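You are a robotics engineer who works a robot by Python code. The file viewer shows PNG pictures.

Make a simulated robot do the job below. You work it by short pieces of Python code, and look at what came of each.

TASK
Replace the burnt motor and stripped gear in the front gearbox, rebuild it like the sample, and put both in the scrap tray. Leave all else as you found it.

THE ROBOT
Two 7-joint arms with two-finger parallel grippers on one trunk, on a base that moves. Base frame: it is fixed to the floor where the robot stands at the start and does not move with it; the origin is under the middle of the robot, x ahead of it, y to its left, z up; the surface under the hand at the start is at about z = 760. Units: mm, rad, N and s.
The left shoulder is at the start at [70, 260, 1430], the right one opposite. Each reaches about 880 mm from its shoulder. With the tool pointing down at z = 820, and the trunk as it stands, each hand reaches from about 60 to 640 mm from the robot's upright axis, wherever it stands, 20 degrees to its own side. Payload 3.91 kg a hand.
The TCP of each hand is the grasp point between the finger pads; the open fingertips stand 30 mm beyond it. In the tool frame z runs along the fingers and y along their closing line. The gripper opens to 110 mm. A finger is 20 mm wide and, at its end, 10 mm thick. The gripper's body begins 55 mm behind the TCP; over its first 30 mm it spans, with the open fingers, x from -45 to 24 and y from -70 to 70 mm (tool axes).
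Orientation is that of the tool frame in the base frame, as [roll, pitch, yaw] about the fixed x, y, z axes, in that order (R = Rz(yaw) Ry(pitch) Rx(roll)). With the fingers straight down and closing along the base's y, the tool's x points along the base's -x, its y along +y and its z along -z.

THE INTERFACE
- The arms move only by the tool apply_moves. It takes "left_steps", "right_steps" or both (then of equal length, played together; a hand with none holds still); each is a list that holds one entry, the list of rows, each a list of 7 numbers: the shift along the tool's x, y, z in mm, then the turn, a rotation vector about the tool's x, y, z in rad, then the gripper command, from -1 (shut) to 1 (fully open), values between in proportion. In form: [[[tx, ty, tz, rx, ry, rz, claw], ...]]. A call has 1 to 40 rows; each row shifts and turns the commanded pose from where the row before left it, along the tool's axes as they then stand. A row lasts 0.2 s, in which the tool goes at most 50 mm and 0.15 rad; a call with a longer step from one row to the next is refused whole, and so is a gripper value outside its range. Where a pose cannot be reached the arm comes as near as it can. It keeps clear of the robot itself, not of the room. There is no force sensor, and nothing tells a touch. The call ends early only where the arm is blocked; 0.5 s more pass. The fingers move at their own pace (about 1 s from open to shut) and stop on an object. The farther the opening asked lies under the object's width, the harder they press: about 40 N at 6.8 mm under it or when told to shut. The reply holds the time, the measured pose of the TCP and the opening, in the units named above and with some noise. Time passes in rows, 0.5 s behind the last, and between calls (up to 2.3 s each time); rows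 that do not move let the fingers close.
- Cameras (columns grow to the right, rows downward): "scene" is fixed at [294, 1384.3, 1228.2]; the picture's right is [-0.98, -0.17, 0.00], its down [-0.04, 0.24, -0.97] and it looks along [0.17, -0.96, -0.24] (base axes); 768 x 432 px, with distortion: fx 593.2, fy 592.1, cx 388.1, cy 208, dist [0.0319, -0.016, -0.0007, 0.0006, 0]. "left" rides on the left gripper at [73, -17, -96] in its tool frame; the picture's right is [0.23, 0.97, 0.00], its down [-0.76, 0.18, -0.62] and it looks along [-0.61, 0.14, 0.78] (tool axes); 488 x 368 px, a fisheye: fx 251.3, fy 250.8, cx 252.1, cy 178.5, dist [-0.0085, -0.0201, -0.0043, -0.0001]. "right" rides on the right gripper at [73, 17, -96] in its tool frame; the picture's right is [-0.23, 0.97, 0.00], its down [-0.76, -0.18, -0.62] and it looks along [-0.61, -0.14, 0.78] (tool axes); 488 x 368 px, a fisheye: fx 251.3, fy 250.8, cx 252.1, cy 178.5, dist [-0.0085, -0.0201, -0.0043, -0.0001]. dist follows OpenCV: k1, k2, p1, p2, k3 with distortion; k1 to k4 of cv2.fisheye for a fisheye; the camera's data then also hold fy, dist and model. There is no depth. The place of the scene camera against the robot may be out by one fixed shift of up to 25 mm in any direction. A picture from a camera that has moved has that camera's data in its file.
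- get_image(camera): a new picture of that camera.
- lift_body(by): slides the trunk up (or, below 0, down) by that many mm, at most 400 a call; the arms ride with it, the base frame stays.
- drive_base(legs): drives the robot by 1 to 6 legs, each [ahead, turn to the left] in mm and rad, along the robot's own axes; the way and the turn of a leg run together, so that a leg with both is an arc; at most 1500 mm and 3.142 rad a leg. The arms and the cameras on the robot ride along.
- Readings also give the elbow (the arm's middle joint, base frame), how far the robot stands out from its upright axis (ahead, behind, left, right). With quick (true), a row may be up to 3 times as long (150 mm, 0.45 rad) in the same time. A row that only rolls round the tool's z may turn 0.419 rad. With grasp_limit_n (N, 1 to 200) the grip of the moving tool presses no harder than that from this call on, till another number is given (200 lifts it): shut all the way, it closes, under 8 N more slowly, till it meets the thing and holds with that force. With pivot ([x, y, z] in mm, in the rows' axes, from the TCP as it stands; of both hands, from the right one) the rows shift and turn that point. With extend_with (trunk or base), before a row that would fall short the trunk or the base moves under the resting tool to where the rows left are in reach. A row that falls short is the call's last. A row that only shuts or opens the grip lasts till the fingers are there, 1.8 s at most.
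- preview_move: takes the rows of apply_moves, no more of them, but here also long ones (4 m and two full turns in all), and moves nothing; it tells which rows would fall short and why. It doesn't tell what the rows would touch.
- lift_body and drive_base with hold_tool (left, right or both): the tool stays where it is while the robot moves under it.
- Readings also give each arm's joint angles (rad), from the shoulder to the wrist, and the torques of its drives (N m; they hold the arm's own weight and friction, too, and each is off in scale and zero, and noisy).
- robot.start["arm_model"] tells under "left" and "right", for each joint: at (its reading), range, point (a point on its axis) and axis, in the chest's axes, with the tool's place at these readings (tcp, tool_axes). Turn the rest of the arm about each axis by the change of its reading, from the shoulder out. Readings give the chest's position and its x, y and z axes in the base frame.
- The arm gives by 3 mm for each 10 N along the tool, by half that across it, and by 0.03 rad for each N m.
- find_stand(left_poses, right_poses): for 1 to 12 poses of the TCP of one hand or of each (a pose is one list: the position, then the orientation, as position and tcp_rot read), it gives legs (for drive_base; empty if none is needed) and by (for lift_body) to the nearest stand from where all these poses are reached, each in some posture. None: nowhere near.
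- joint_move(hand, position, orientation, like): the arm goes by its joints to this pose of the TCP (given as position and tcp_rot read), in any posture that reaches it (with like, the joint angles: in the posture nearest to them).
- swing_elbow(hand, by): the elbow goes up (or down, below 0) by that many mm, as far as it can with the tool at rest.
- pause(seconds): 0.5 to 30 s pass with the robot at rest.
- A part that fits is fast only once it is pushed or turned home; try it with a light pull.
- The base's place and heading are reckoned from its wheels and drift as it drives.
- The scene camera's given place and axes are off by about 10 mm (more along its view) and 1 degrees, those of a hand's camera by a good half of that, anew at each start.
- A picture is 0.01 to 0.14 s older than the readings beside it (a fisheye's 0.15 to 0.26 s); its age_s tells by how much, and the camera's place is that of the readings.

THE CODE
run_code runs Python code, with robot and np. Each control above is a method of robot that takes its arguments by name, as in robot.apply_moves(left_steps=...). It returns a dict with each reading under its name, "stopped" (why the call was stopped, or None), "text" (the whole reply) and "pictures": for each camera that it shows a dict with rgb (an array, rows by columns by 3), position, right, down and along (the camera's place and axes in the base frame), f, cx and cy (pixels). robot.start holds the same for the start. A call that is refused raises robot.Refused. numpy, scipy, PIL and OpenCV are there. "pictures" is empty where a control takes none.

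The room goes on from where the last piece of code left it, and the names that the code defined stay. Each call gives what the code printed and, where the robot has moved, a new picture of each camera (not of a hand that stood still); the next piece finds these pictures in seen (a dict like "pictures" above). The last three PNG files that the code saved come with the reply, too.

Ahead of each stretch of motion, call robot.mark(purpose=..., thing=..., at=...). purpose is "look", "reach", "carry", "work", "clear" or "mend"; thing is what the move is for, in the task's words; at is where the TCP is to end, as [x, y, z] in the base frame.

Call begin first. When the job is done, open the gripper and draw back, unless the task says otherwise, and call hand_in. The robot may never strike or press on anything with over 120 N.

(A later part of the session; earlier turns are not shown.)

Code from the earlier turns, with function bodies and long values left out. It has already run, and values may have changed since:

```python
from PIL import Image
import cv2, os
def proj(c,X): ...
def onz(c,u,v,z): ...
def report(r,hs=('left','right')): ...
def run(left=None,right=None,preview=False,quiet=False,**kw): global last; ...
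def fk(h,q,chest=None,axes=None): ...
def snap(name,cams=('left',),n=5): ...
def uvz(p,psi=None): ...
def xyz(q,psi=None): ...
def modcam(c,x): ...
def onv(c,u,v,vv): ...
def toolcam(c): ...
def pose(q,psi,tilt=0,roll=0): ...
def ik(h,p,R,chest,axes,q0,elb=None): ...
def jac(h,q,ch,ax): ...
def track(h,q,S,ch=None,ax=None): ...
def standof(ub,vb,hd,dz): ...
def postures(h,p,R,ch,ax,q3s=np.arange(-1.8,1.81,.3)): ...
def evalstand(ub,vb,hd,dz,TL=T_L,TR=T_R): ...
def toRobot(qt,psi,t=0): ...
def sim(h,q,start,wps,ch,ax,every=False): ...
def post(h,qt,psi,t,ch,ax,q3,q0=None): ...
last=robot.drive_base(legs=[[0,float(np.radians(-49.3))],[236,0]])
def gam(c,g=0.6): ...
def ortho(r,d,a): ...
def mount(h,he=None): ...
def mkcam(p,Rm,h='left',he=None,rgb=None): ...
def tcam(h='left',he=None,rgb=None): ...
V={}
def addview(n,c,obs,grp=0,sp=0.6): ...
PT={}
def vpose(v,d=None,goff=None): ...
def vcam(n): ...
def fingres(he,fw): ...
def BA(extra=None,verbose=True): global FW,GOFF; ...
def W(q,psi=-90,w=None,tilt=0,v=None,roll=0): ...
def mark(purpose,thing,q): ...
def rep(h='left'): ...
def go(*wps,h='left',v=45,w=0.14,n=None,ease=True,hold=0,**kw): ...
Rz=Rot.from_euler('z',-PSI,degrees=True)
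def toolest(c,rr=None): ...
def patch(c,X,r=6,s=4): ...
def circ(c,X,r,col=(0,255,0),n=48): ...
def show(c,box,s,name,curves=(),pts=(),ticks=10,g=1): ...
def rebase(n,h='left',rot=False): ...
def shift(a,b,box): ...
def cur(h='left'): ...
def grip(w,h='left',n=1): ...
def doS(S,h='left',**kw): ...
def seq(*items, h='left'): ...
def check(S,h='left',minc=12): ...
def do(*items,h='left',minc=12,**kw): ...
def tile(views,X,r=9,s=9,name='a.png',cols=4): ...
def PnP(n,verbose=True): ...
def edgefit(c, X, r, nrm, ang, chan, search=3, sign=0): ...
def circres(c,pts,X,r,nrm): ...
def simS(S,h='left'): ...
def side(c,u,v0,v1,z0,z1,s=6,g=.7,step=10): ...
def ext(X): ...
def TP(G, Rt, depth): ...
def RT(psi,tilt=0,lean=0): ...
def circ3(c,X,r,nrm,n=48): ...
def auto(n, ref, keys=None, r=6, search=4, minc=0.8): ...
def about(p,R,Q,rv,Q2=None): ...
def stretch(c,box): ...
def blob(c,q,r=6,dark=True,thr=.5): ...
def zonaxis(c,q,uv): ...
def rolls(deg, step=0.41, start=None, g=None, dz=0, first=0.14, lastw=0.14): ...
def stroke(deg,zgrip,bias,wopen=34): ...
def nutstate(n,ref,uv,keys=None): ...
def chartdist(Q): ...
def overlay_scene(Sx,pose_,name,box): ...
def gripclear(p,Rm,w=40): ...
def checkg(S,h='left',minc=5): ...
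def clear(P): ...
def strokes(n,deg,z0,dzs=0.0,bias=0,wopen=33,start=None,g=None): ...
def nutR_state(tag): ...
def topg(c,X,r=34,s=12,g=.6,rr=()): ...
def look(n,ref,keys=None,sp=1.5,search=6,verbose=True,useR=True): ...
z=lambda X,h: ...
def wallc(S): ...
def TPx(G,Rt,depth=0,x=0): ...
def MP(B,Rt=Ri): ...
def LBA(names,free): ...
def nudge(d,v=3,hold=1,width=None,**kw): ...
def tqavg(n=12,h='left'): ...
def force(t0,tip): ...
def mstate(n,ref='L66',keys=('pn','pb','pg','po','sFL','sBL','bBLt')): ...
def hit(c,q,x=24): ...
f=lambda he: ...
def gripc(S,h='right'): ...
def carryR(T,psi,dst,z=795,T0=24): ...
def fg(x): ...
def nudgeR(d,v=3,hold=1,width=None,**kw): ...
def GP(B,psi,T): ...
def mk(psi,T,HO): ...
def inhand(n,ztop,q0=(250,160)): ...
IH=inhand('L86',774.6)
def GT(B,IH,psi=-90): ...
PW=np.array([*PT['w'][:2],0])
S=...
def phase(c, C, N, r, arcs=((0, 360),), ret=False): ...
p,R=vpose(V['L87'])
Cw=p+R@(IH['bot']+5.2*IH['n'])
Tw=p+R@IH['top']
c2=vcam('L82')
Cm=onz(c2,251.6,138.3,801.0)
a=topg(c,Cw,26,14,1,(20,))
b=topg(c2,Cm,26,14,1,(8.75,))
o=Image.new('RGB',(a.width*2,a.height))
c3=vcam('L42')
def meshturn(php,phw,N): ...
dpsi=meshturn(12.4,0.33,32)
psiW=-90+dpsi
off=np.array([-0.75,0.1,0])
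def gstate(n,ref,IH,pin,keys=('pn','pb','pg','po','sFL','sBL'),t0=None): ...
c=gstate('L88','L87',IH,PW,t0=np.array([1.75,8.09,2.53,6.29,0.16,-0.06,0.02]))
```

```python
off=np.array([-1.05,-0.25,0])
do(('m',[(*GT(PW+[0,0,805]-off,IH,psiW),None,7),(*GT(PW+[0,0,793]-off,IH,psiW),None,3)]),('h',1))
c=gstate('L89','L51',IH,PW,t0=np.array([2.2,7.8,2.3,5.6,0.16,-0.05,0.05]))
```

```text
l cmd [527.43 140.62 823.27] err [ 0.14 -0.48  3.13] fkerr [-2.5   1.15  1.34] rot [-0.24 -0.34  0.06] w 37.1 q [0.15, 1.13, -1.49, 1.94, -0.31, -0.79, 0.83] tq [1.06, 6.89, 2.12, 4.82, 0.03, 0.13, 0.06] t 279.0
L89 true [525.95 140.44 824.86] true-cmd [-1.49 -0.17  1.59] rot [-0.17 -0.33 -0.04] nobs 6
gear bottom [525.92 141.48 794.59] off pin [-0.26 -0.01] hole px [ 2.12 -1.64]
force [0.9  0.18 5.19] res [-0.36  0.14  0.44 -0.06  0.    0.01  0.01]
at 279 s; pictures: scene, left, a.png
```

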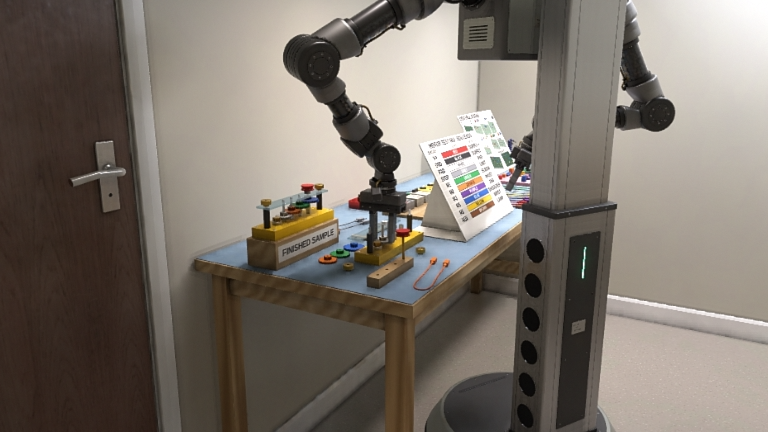

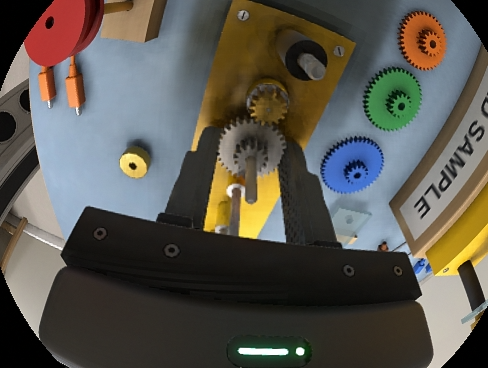

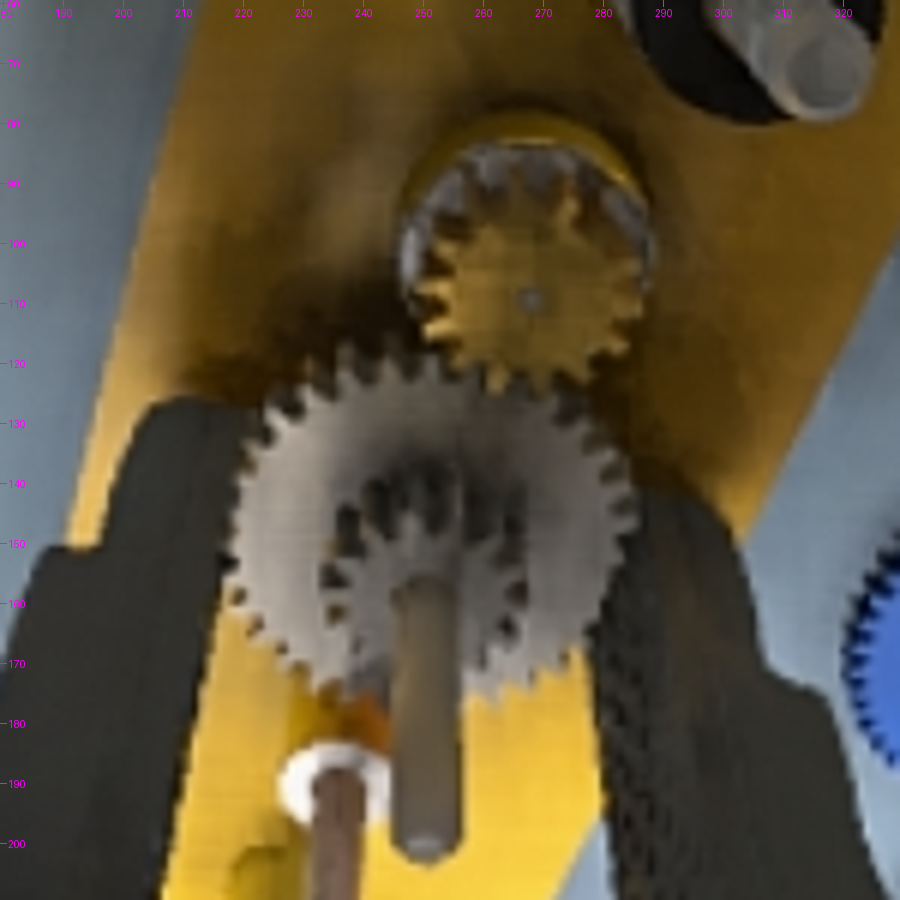

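```python
print('spacer top',zonaxis(vcam('L53'),(250.7,106.3),PW[:2]),zonaxis(vcam('L60'),(186.5,78.5),PW[:2]))
mark('clear','spare gear',(527,141,880))
do(('g',52),('h',1))
c=look('L90','L89',verbose=False);print('white pinion phase',phase(c,np.r_[PW[:2],809.3],14,8.75,((-50,230),)))
show(c,(200,80,310,200),8,'b.png',g=.8)
mark('reach','orange gear',(620,255,790))
S=seq(('m',[W((527.4,140.6,850),psiW,52,v=26),W((530,142,884),-88,54,v=26),W((585,178,884),-90,58),W((618,245,850),-90,60),W((620.6,255.2,820),-90,60,v=26),W((620.6,255.2,797),-90,60,v=10)],dict(v=42)),('h',1))
check(S);doS(S)
c,=snap('L91');addview('L91',c,{},sp=1.5)
V['L50']['obs']={'sFL':(67.6,188.3,.6),'sBL':(135.8,204.6,.6),'pg':blob(V['L50']['c'],(233.5,225),4),'po':blob(V['L50']['c'],(252,161.5),8)}
PnP('L50');auto('L91','L50');PnP('L91');c=vcam('L91');print(vpose(V['L91'])[0]-cur())
show(c,(0,0,488,368),2,'a.png',pts=PT)
```

```text
spacer top (np.float64(793.1902639544937), array([-0.28, -0.06])) (np.float64(792.8041201989091), array([-0.13,  0.07]))
l cmd [527.43 140.62 823.27] err [-1.21  0.77  0.23] fkerr [-2.01  1.56 -0.48] rot [-0.18 -0.41  0.01] w 52.2 q [0.15, 1.13, -1.49, 1.94, -0.31, -0.79, 0.82] tq [2.45, 8.08, 2.51, 6.43, 0.09, -0.02, 0.1] t 279.8
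L90 true [526.   140.71 822.45] true-cmd [-1.43  0.09 -0.81] rot [-0.15 -0.26 -0.06] nobs 6
white pinion phase (-11.95, 0.54)
l cmd [620.6 255.2 797. ] err [-0.86 -0.31 -0.7 ] fkerr [-2.75  1.71 -0.68] rot [-0.27 -0.03  0.23] w 59.5 q [0.14, 1.24, -1.44, 1.57, -0.28, -0.33, 0.59] tq [2.18, 10.78, 3.19, 2.34, 0.18, -0.08, 0.04] t 282.4
L50 pose [619.19 253.1  788.96] d [-0.32 -1.42 -0.47 -0.01 -0.14 -0.09] res {'sFL': [-0.2, -0.2], 'sBL': [0.6, -0.1], 'pg': [-0.0, 0.1], 'po': [-0.1, 0.0]}
L91 pose [619.31 255.49 797.06] d [ 0.31 -0.19  0.81 -0.02 -0.26 -0.36] res {'sFL': [-0.1, -0.5], 'pg': [0.1, 0.1], 'po': [-0.0, 0.1]}
[-1.29  0.29  0.06]
at 282 s; pictures: scene, left, b.png, a.png
```

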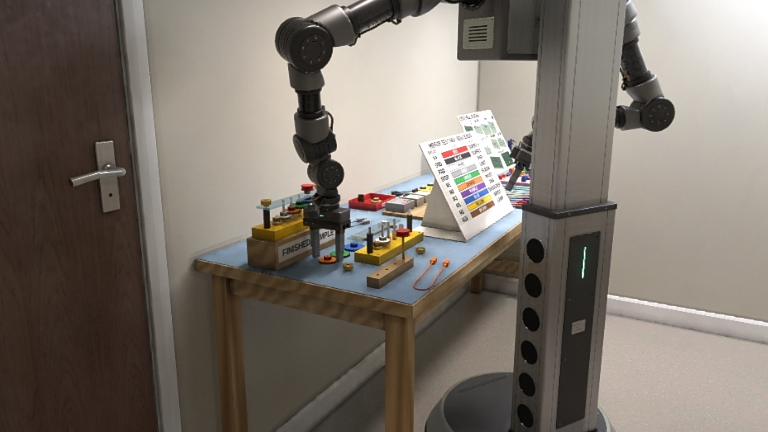

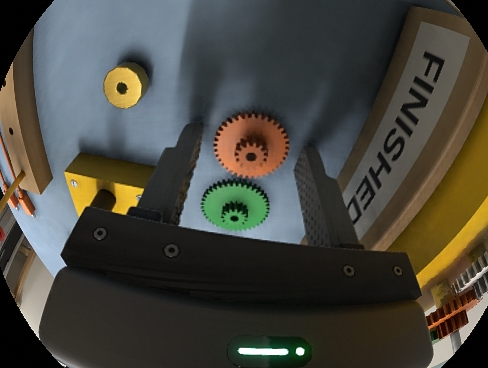

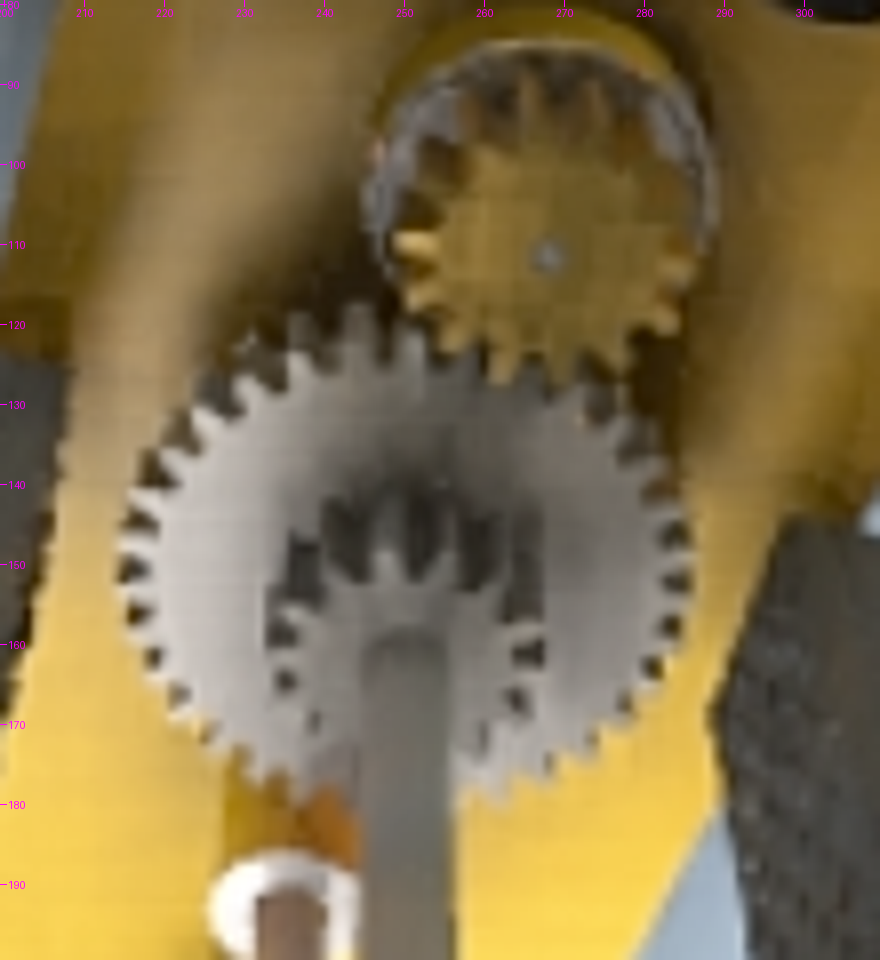

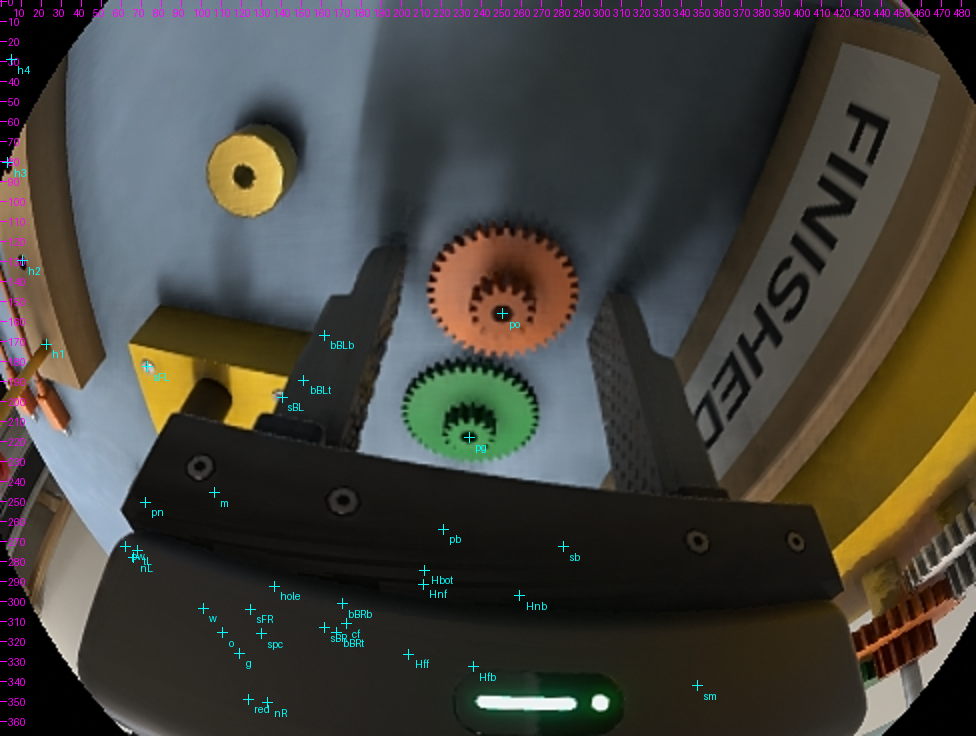

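```python
off=vpose(V['L91'])[0]-cur()
do(('m',[W(np.r_[PT['po'][:2],790.0]-off*[1,1,0]+[0,0.3,0.4],-90,56)],dict(v=4)),('g',0),('h',1))
c=look('L92','L91',['sFL','pg'],verbose=False)
IH=inhand('L92',774.55,(250,160));p,R=vpose(V['L92'])
phO=phase(c,p+R@(IH['bot']+5.2*IH['n']),36,22.5,((45,135),));phOp=phase(c,p+R@IH['top'],14,8.75);print(phO,phOp)
psiO=-90+meshturn(-12.1,phO[0],36);print(psiO)
PO=np.array([*PT['o'][:2],0])
mark('carry','orange gear',(526.1,110.1,832))
S=seq(('m',[W(cur()+[0,0,16],-90,v=14),W((616,240,850),-90),W((585,165,884),(psiO-90)/2),(*GT(PO+[1,0.3,855],IH,psiO),None,32),(*GT(PO+[1,0.3,844.5],IH,psiO),None,6)],dict(v=42)),('h',1))
check(S);doS(S)
c=gstate('L93','L49',IH,PO,keys=('pn','pb','pg'))
```

```text
l cmd [621.23 254.33 790.4 ] err [ 0.3  -1.07 -0.4 ] fkerr [-1.67  1.58 -0.59] rot [-0.18 -0.12  0.21] w 42.6 q [0.14, 1.22, -1.43, 1.54, -0.28, -0.32, 0.58] tq [2.38, 10.49, 2.9, 2.54, 0.22, -0.04, 0.04] t 284.5
L92 true [620.21 253.84 789.47] true-cmd [-1.01 -0.48 -0.93] rot [-0.12  0.01  0.06] nobs 2
hole px [249.97 161.61] top in tool [ 0.39 -0.08 14.92]
(0.11, 0.61) (-12.73, 0.58)
-85.40444444444441
l cmd [527.25 109.96 874.22] err [-1.03 -0.81  0.18] fkerr [-2.32  1.79 -0.1 ] rot [-0.31 -0.18 -0.13] w 42.6 q [0.23, 1.16, -1.44, 2.13, -0.57, -0.9, 1.03] tq [2.58, 7.47, 3.16, 6.53, 0.15, -0.05, 0.02] t 287.0
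L93 true [525.65 110.63 873.98] true-cmd [-1.6   0.67 -0.24] rot [-0.27 -0.11 -0.18] nobs 3
gear bottom [525.6  110.91 844.26] off pin [-0.54  0.83] hole px [0.02 0.03]
at 287 s; pictures: scene, left, a.png
```

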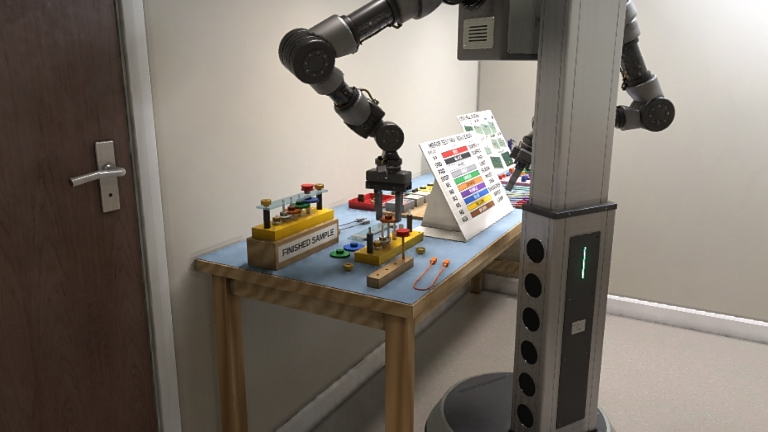

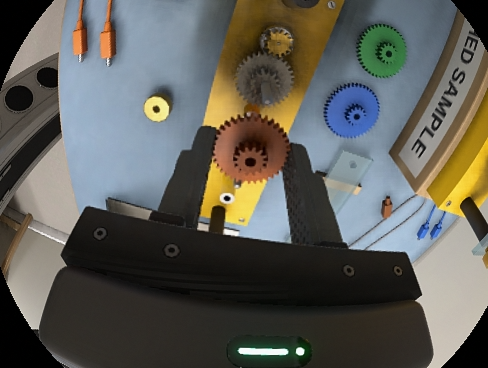

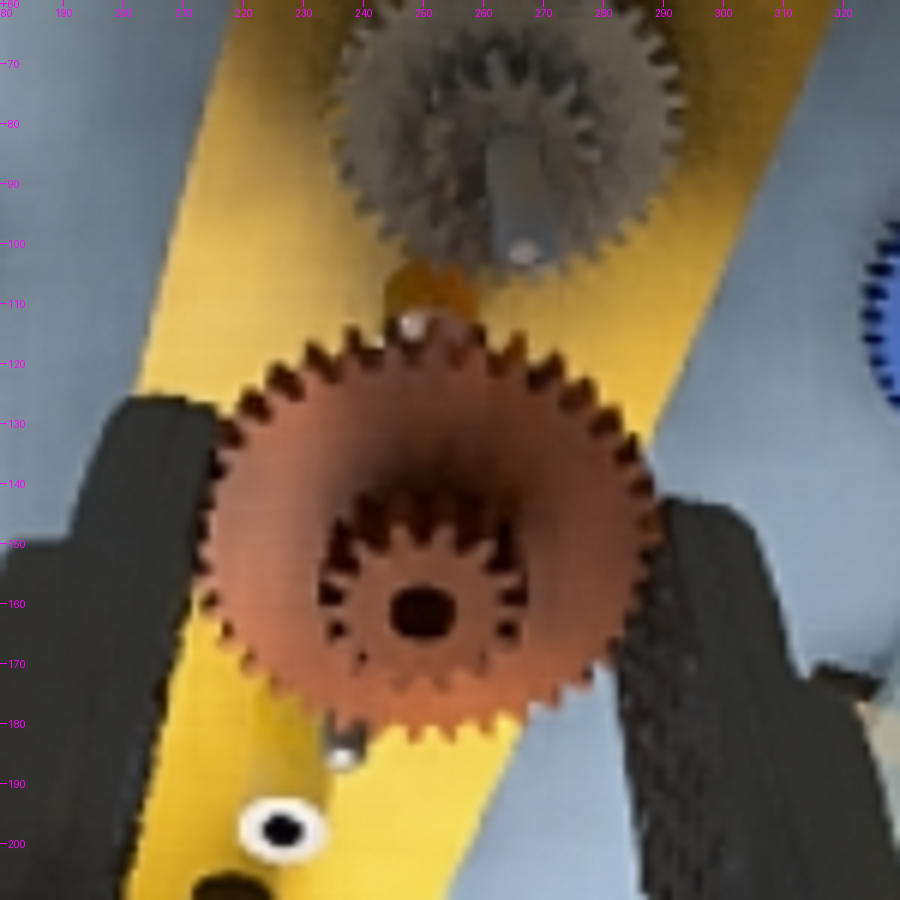

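```python
V['L93']['obs'].update({'w':(266.8,101.2),'g':(236.3,185.3),'spc':blob(V['L93']['c'],(226.5,197.7),4)})
p,R=PnP('L93');e=(p+R@IH['bot']-PO)[:2];print(e)
tq0=np.array(last['left_joint torques'])
do(('m',[(xyz(cur()+[-e[0],-e[1]+0.2,-1.5]),None,None,1.5),(xyz(cur()+[-e[0],-e[1]+0.2,-9.5]),None,None,2.2)]),('h',1))
c=gstate('L94','L93',IH,PO,keys=('pn','pb','pg','w','spc'),t0=tq0);p,R=vpose(V['L94']);b=p+R@IH['bot']
if b[2]<836.5:
    e=(b-PO)[:2]*0.7
    do(('m',[(xyz(cur()+[-e[0],-e[1]+0.2,812-b[2]]),None,None,7),(xyz(cur()+[-e[0],-e[1]+0.3,801.3-b[2]]),None,None,3)]),('h',1))
    c=gstate('L95','L47',IH,PO,keys=('pn','pb','pg'),t0=np.array([2.9,7.1,2.8,6.0,0.15,-0.04,0.03]))
```

```text
L93 pose [525.95 110.67 874.04] d [ 0.22  0.13 -0.31 -0.28  0.97  0.27] res {'pn': [-0.1, -0.0], 'pb': [-0.1, -0.1], 'pg': [-0.2, -0.1], 'w': [0.1, -0.0], 'g': [0.4, 0.2], 'spc': [-0.2, -0.0]}
[-0.27  0.86]
l cmd [527.52 109.3  864.72] err [ 1.64 -0.47  0.08] fkerr [-1.44  1.29  0.59] rot [-0.34 -0.21 -0.07] w 42.6 q [0.22, 1.14, -1.44, 2.1, -0.55, -0.89, 1.01] tq [2.92, 7.43, 3.39, 6.8, 0.2, 0.04, -0.04] t 288.7
L94 true [526.61 109.8  865.06] true-cmd [-0.91  0.5   0.34] rot [-0.27 -0.09 -0.13] nobs 4
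gear bottom [526.55 110.08 835.34] off pin [ 0.41 -0.  ] hole px [0.08 0.03]
force [ 0.08  0.41 -0.98] res [ 0.17  0.1   0.08 -0.1  -0.01  0.02 -0.06]
l cmd [527.23 109.6  830.68] err [-0.36 -1.5   2.82] fkerr [-1.41  0.91  1.52] rot [-0.35 -0.24 -0.08] w 42.6 q [0.19, 1.09, -1.45, 1.98, -0.45, -0.86, 0.91] tq [2.81, 6.46, 2.96, 6.02, 0.18, 0.06, 0.09] t 290.6
L95 true [526.01 109.8  831.99] true-cmd [-1.22  0.2   1.31] rot [-0.23 -0.18 -0.14] nobs 3
gear bottom [525.99 110.1  802.27] off pin [-0.15  0.02] hole px [ 2.29 -4.7 ]
force [0.24 0.5  1.13] res [-0.03 -0.17  0.2   0.02 -0.01 -0.01  0.06]
at 291 s; pictures: scene, left, a.png
```

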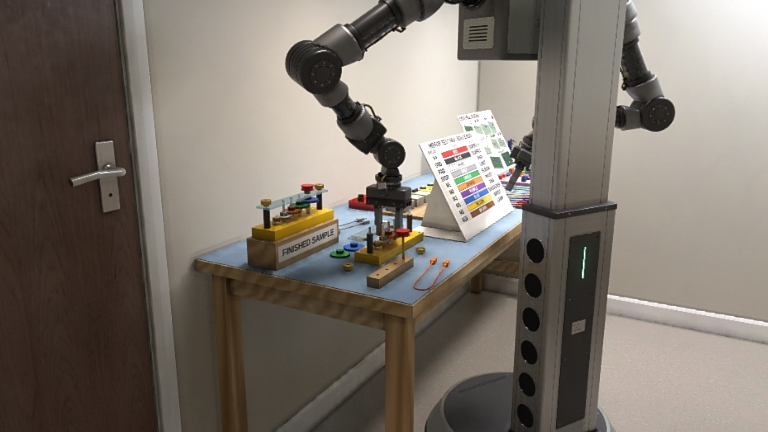

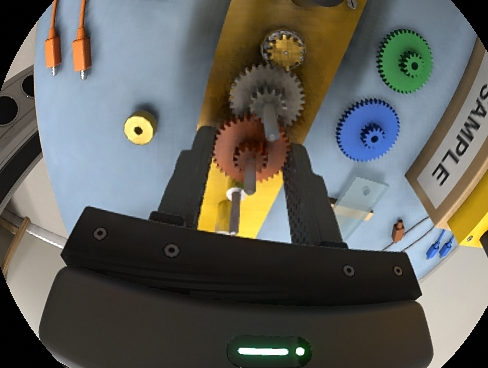

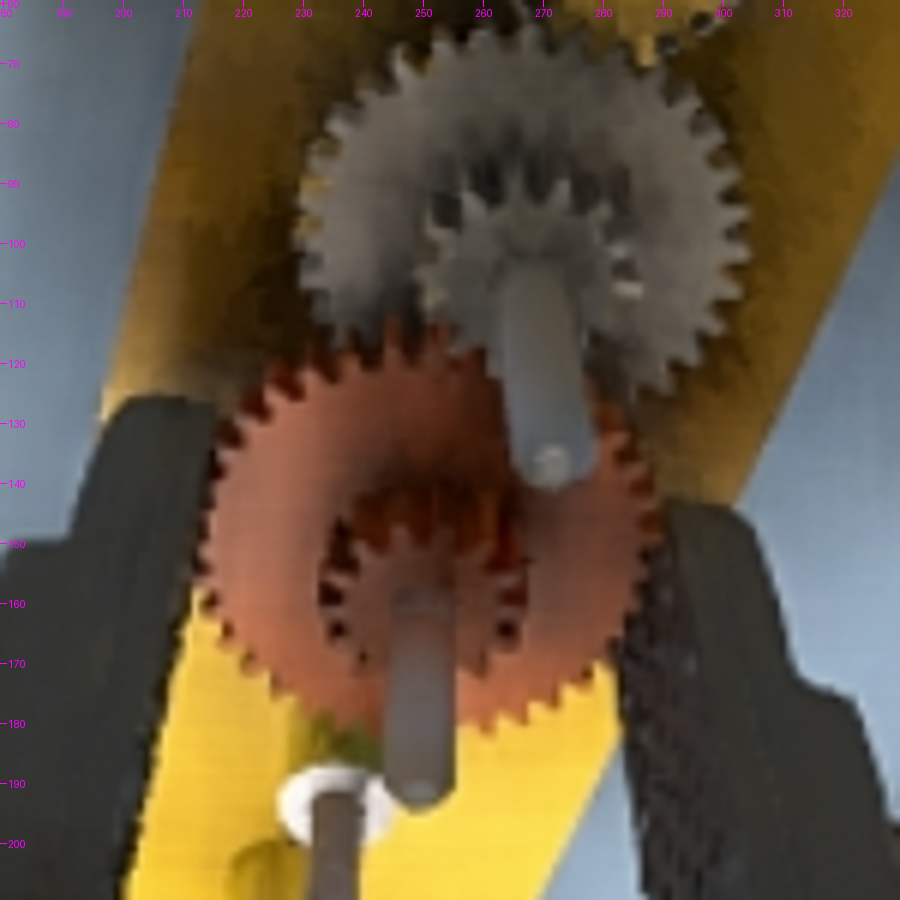

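```python
mark('clear','orange gear',(527,110,880))
do(('g',56),('h',1))
c=look('L96','L95',verbose=False);php=phase(c,np.r_[PO[:2],817.1],14,8.75,((-50,230),));print('orange pinion phase',php)
a=topg(c,np.r_[526.1,124,807],44,9,.7);b=topg(vcam('L47'),np.r_[526.1,124,807],44,9,.7);o=Image.new('RGB',(a.width*2,a.height));o.paste(b,(0,0));o.paste(a,(a.width,0));o.save('b.png')
mark('reach','green gear',(620,199,790))
S=seq(('m',[W((527.2,109.6,855),psiO,56,v=25),W((530,110,884),-88,58,v=26),W((585,145,884),-90,62),W((618,192,850),-90,65),W((621,199,820),-90,65,v=26),W((621,199,797),-90,65,v=10)],dict(v=42)),('h',1))
check(S);doS(S)
c,=snap('L97');addview('L97',c,{},sp=1.5)
c46=V['L46']['c'];V['L46']['obs']={'sFL':(50.3,116.3,.6),'sBL':(128.3,126.2,.6),'bBLt':(143,113.5,.6),'pg':blob(c46,(249.5,159.5),8),'pn':blob(c46,(53,222.5),3),'tL':(20,215,.8)}
PnP('L46');auto('L97','L46');PnP('L97');c=vcam('L97');print(vpose(V['L97'])[0]-cur())
show(c,(0,0,488,368),2,'a.png',pts=PT)
```

```text
l cmd [527.23 109.6  830.68] err [-1.07 -0.26  0.42] fkerr [-1.64  2.12  0.41] rot [-0.17 -0.24 -0.04] w 55.8 q [0.18, 1.09, -1.45, 1.98, -0.45, -0.86, 0.91] tq [2.87, 7.5, 3.09, 6.41, 0.14, -0.03, 0.07] t 291.4
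L96 true [525.96 109.83 830.69] true-cmd [-1.27  0.23  0.01] rot [-0.2  -0.18 -0.14] nobs 3
orange pinion phase (-7.94, 0.56)
l cmd [621. 199. 797.] err [-1.13 -1.07  0.2 ] fkerr [-3.66  1.08 -0.24] rot [-0.26 -0.27  0.4 ] w 65.7 q [0.23, 1.18, -1.45, 1.65, -0.37, -0.45, 0.67] tq [3.38, 9.73, 4.15, 3.38, 0.17, -0.15, 0.06] t 293.8
L46 pose [620.72 198.43 790.74] d [-0.02 -0.62  0.03 -0.4   0.49  0.34] res {'sFL': [0.7, 0.1], 'sBL': [0.5, 0.5], 'bBLt': [0.3, -1.2], 'pg': [-0.4, -0.1], 'pn': [-0.1, 0.3], 'tL': [-0.9, 0.7]}
L97 pose [618.87 198.55 798.11] d [ 0.41 -0.41  1.23 -0.35  0.43  0.26] res {'sFL': [0.7, 0.2], 'sBL': [0.5, 0.5], 'bBLt': [0.3, -1.1], 'pg': [-0.3, -0.1], 'pn': [-0.1, 0.2], 'tL': [-1.1, 0.7]}
[-2.13 -0.45  1.11]
at 294 s; pictures: scene, left, b.png, a.png
```

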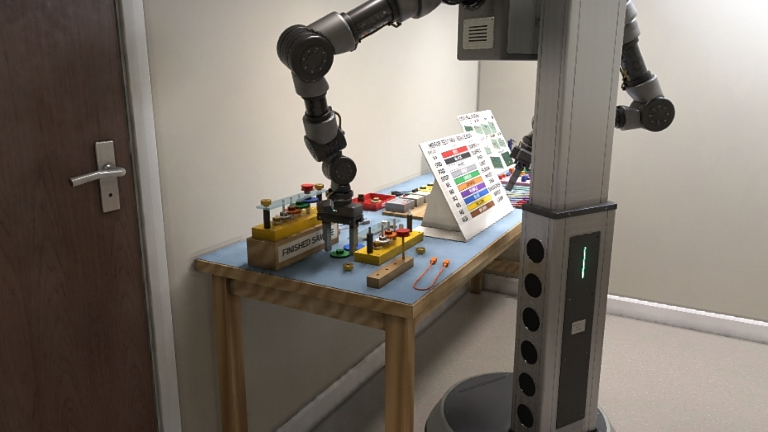

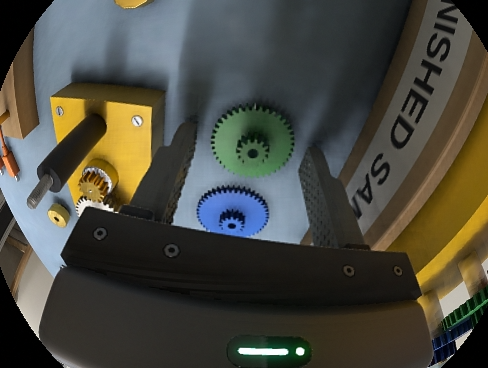

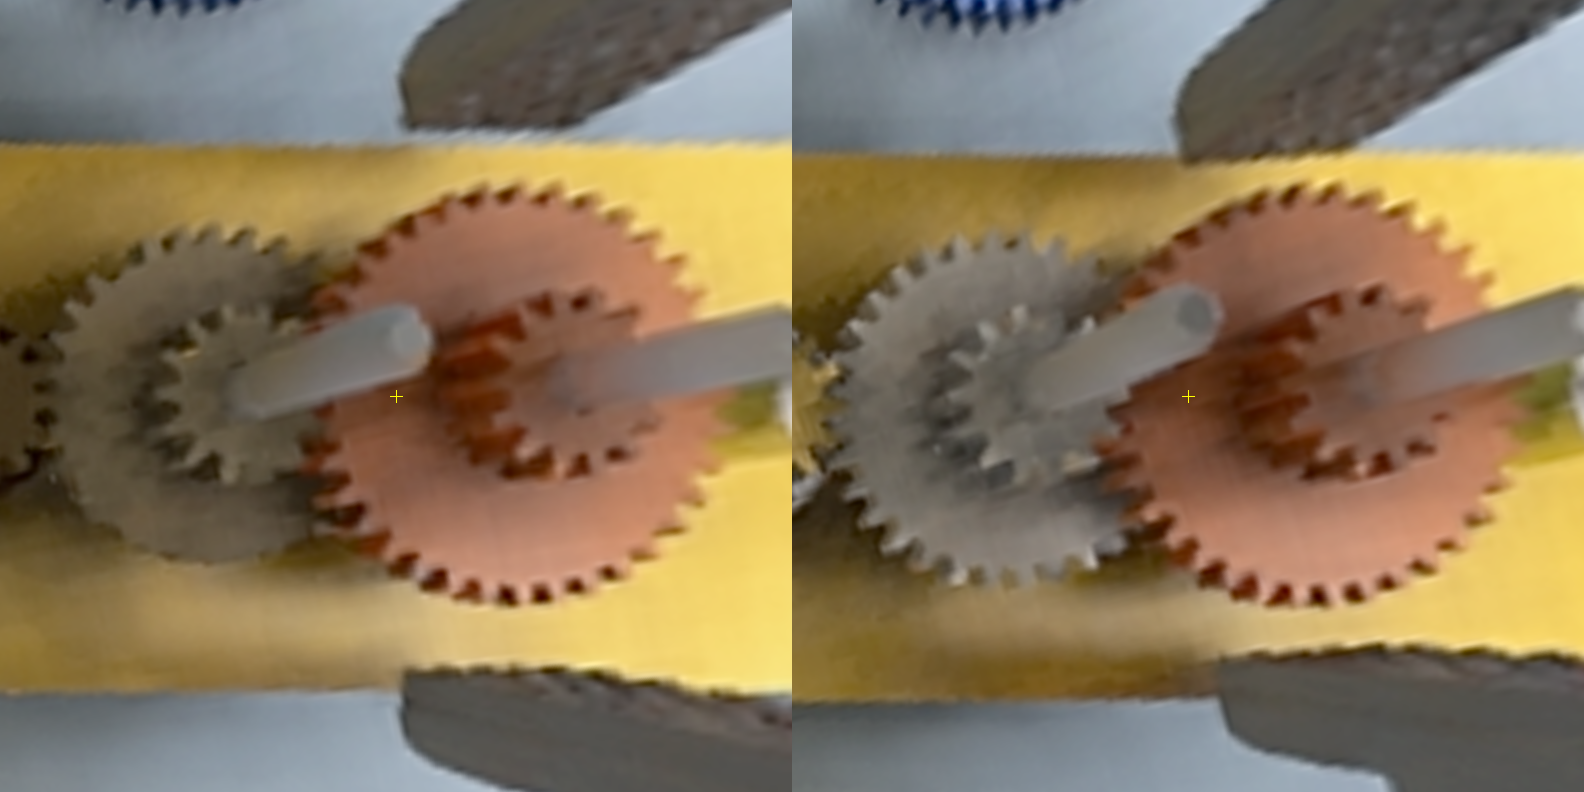

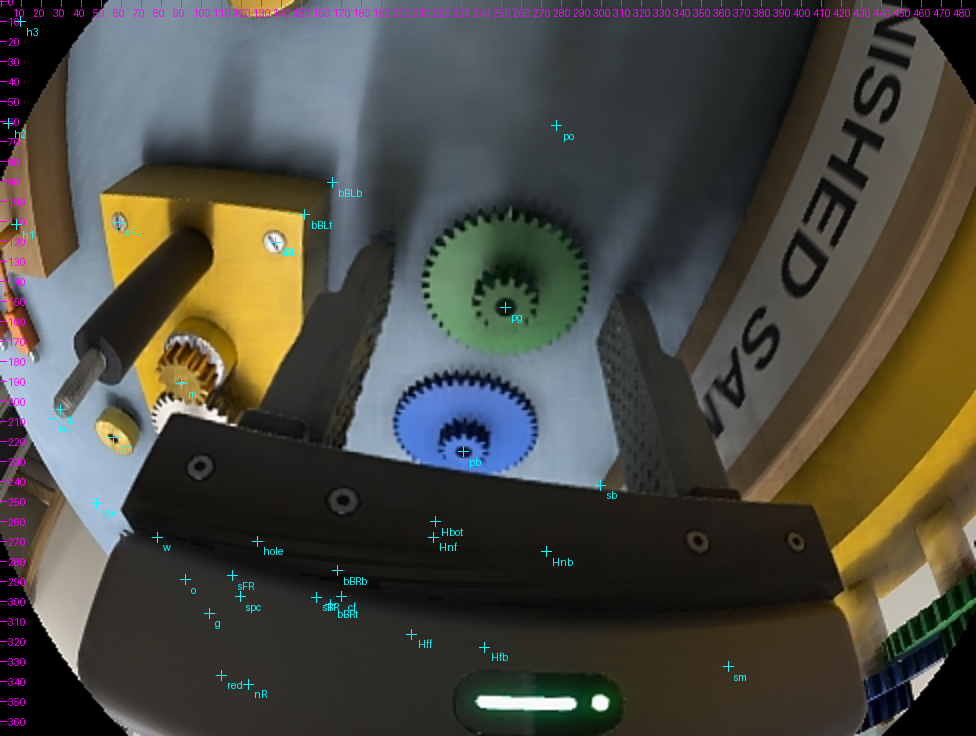

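```python
off=vpose(V['L97'])[0]-cur()
do(('m',[W(np.r_[PT['pg'][:2],790.0]-off*[.85,1,0]+[0,0,0],-90,61)],dict(v=4)),('g',0),('h',1))
c=look('L98','L97',['sFL','sBL','pn','bBLt'],verbose=False)
IH=inhand('L98',774.5,(250,160));p,R=vpose(V['L98'])
phG=phase(c,p+R@(IH['bot']+5.2*IH['n']),40,25,((45,135),));print(phG,phase(c,p+R@IH['top'],14,8.75))
psiG=-90+meshturn(-8.0,phG[0],40);print(psiG)
PG=np.array([*PT['g'][:2],0])
mark('carry','green gear',(526.4,76.8,840))
S=seq(('m',[W(cur()+[0,0,16],-90,v=14),W((616,188,850),-90),W((585,128,884),(psiG-90)/2),(*GT(PG+[1.1,0,855],IH,psiG),None,32),(*GT(PG+[1.1,0,844.5],IH,psiG),None,6)],dict(v=42)),('h',1))
check(S);doS(S)
c=gstate('L99','L45',IH,PG,keys=('pn','pb','w','Hbot','Hnf','Hnb'))
```

```text
l cmd [621.77 199.58 790.  ] err [-0.03 -0.95 -1.4 ] fkerr [-2.76  0.31 -0.29] rot [-0.29 -0.16  0.35] w 47.6 q [0.23, 1.16, -1.45, 1.62, -0.37, -0.44, 0.66] tq [4.24, 9.83, 3.85, 2.96, 0.13, -0.14, 0.09] t 295.6
L98 true [620.75 198.9  789.75] true-cmd [-1.02 -0.69 -0.25] rot [-0.22 -0.1   0.28] nobs 4
hole px [250.12 161.07] top in tool [ 0.55 -0.03 15.25]
(2.89, 0.61) (-9.78, 0.57)
-90.09
l cmd [527.6   76.17 874.55] err [ 0.38  0.17 -0.75] fkerr [-2.1   2.44 -0.63] rot [-0.21 -0.3  -0.03] w 47.6 q [0.31, 1.06, -1.45, 2.13, -0.76, -0.95, 1.13] tq [4.15, 6.86, 3.68, 6.9, 0.2, -0.09, -0.01] t 298.0
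L99 true [527.28  76.26 874.6 ] true-cmd [-0.33  0.1   0.05] rot [-0.24 -0.24 -0.11] nobs 6
gear bottom [527.35  76.75 844.55] off pin [ 0.9  -0.02] hole px [0.   0.04]
at 298 s; pictures: scene, left, a.png
```

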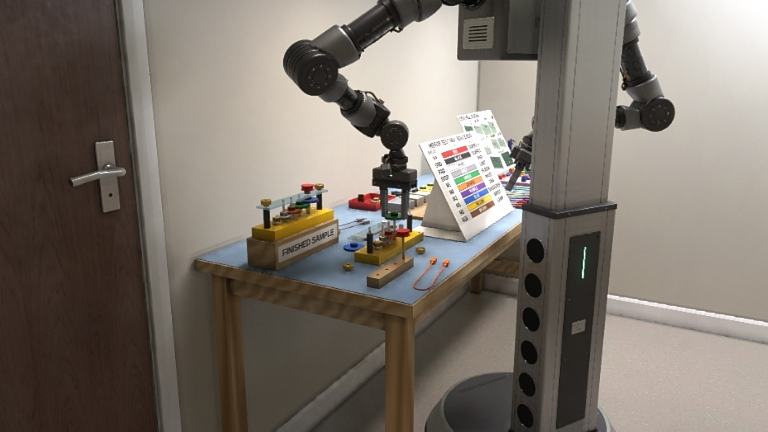

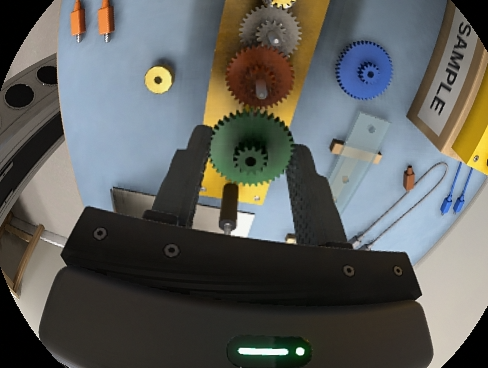

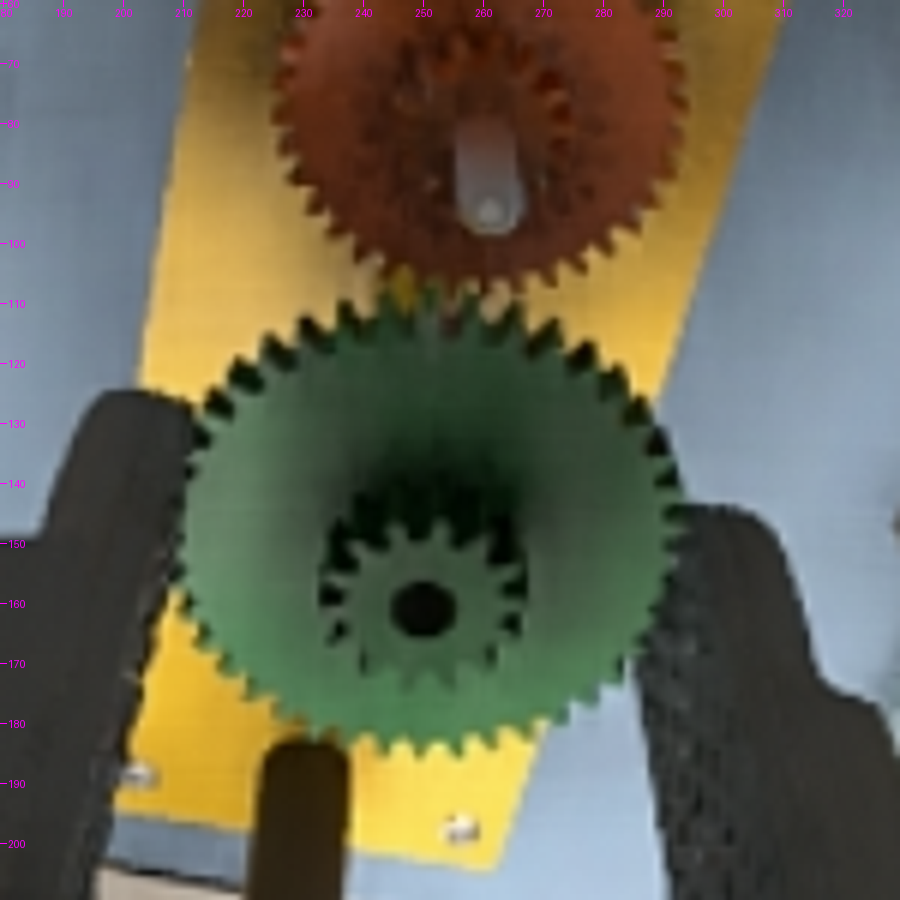

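```python
V['L99']['obs'].update({'o':(261,94.5),'sBR':(256,197.6),'bBRt':(261.8,204.3)})
p,R=PnP('L99');e=(p+R@IH['bot']-PG)[:2];print(e)
tq0=np.array(last['left_joint torques'])
do(('m',[(xyz(cur()+[-e[0]*.7,-e[1]+0.2,-1.5]),None,None,1.5),(xyz(cur()+[-e[0]*.7,-e[1]+0.2,-9.5]),None,None,2.2)]),('h',1))
c=gstate('L100','L99',IH,PG,keys=('pn','pb','w','sBR','bBRt','Hnf','Hnb'),t0=tq0);p,R=vpose(V['L100']);b=p+R@IH['bot']
if b[2]<836.5:
    e=(b-PG)[:2]*0.7
    do(('m',[(xyz(cur()+[-e[0],-e[1]+0.2,820-b[2]]),None,None,7),(xyz(cur()+[-e[0],-e[1]+0.3,808.8-b[2]]),None,None,3)]),('h',1))
    c=gstate('L101','L43',IH,PG,keys=('pn','pb','w','spc','sBR','bBRt','Hnf'),t0=np.array([4.3,6.3,3.5,6.7,0.15,-0.04,0.03]))
```

```text
L99 pose [527.34  76.34 874.66] d [ 0.86 -1.07  0.92 -0.99 -0.28  0.32] res {'Hbot': [0.4, -0.5], 'Hnf': [-0.4, 0.1], 'Hnb': [-0.1, 0.5], 'pn': [0.1, 0.2], 'w': [-0.1, -0.1], 'pb': [-0.2, -0.1], 'o': [0.1, -0.2], 'sBR': [0.3, 0.2], 'bBRt': [-0.0, 0.1]}
[0.96 0.03]
l cmd [526.93  76.33 865.05] err [ 0.32 -0.33 -0.35] fkerr [-1.42  0.88 -0.45] rot [-0.3  -0.32  0.09] w 47.6 q [0.3, 1.05, -1.45, 2.1, -0.71, -0.94, 1.09] tq [5.19, 6.59, 3.68, 6.74, 0.21, 0.01, -0.04] t 299.5
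L100 true [525.16  75.71 864.72] true-cmd [-1.77 -0.62 -0.33] rot [-0.23 -0.25 -0.06] nobs 6
gear bottom [525.23  76.19 834.67] off pin [-1.22 -0.58] hole px [-0.02  0.04]
force [0.05 0.39 0.09] res [ 0.96 -0.04 -0.08 -0.26 -0.06  0.05 -0.03]
l cmd [527.78  77.04 839.18] err [ 0.42 -0.74  1.72] fkerr [0.24 1.16 0.34] rot [-0.29 -0.44  0.13] w 47.6 q [0.26, 1.02, -1.45, 2.01, -0.61, -0.91, 0.98] tq [3.75, 5.69, 3.78, 5.57, 0.3, -0.09, -0.04] t 301.2
L101 true [527.58  76.88 839.47] true-cmd [-0.2  -0.16  0.29] rot [-0.25 -0.26 -0.05] nobs 6
gear bottom [527.66  77.35 809.42] off pin [1.21 0.58] hole px [ 2.03 -5.35]
force [-0.55  0.5   5.59] res [-0.43 -0.09  0.35  0.07  0.01 -0.02 -0.07]
at 301 s; pictures: scene, left, a.png
```

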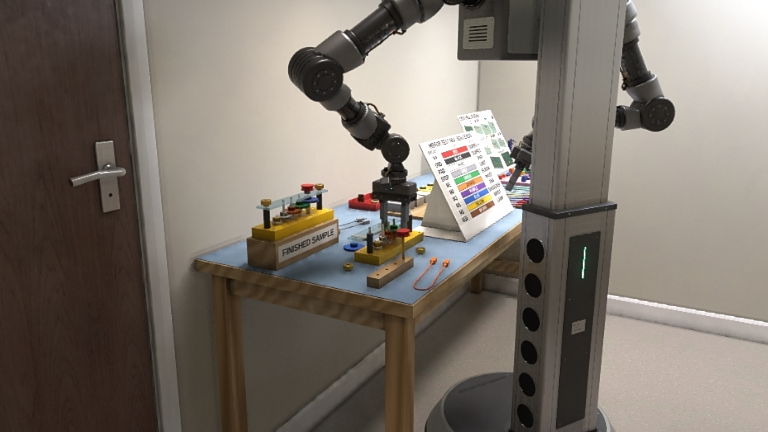

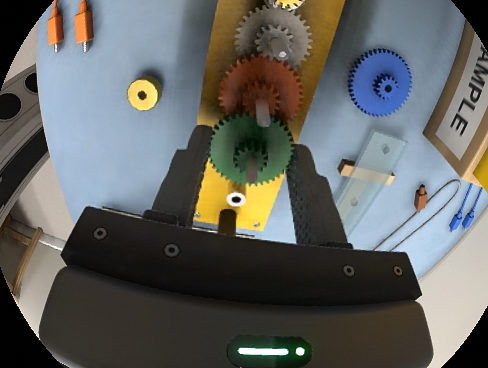

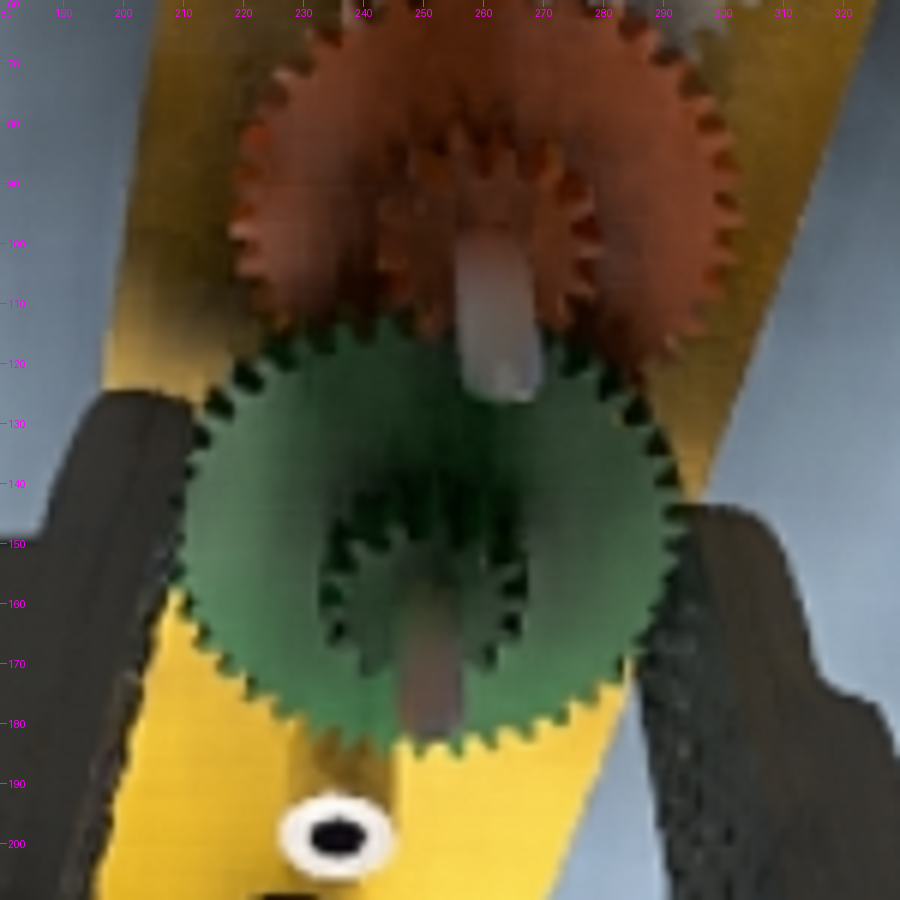

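```python
mark('clear','green gear',(527,77,880))
do(('m',[(xyz(cur()+[-0.9,-0.4,0.4]),None,None)]),('g',62),('h',1))
c=look('L102','L101',['pn','pb','w','sBR','bBRt','Hnf'],verbose=False);php=phase(c,np.r_[PG[:2],824.3],14,8.75,((-50,230),));print('green pinion phase',php)
print('spacer',onz(c,*blob(c,proj(c,PT['spc']),5),817.1),PT['spc'])
show(c,(190,30,320,220),5,'b.png',pts={k:PT[k] for k in 'wog'},g=.7)
mark('reach','blue gear',(619,132,790))
S=seq(('m',[W((526.9,76.6,860),-90,62,v=22),W((530,77,884),-90,64,v=26),W((585,100,884),-90,68),W((618,128,850),-90,70),W((620.8,132.8,820),-90,70,v=26),W((620.8,132.8,797),-90,70,v=10)],dict(v=42)),('h',1))
check(S);doS(S)
c,=snap('L103');addview('L103',c,{},sp=1.5)
V['L41']['obs']['pb']=blob(V['L41']['c'],(249,163.8),8);V['L41']['obs']['pn']=blob(V['L41']['c'],(32,176),3);V['L41']['obs'].pop('m');PnP('L41')
auto('L103','L41');PnP('L103');c=vcam('L103');print(vpose(V['L103'])[0]-cur())
show(c,(0,0,488,368),2,'a.png',pts=PT)
```

```text
l cmd [526.88  76.64 839.58] err [0.4  1.57 0.32] fkerr [-0.64  1.16 -0.09] rot [ 0.06 -0.33  0.07] w 62.6 q [0.26, 1.02, -1.45, 2.01, -0.62, -0.92, 0.99] tq [4.9, 6.14, 3.64, 6.4, 0.02, -0.01, 0.12] t 302.3
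L102 true [525.99  77.16 839.3 ] true-cmd [-0.9   0.52 -0.28] rot [ 0.13 -0.2  -0.08] nobs 5
green pinion phase (-10.29, 0.31)
spacer [525.9   39.88 817.1 ] [525.89  39.92 817.13]
l cmd [620.8 132.8 797. ] err [ 2.15  0.19 -0.3 ] fkerr [-0.35  2.03 -0.79] rot [-0.18 -0.18  0.1 ] w 69.7 q [0.3, 1.08, -1.42, 1.69, -0.52, -0.57, 0.76] tq [5.69, 8.14, 4.34, 4.14, 0.1, -0.13, 0.02] t 304.8
L41 pose [619.66 133.59 789.  ] d [ 0.73 -0.45 -0.55 -1.68 -1.05 -0.56] res {'w': [0.2, -0.5], 'Hbot': [0.4, 0.9], 'pb': [-0.2, 0.2], 'pn': [-0.3, -0.0]}
L103 pose [621.39 133.16 796.34] d [-0.04 -0.69  0.1  -1.95 -0.58 -0.46] res {'w': [0.2, -0.6], 'Hbot': [0.4, 1.0], 'pb': [-0.3, 0.2], 'pn': [-0.4, 0.1]}
[ 0.59  0.36 -0.66]
at 305 s; pictures: scene, left, b.png, a.png
```

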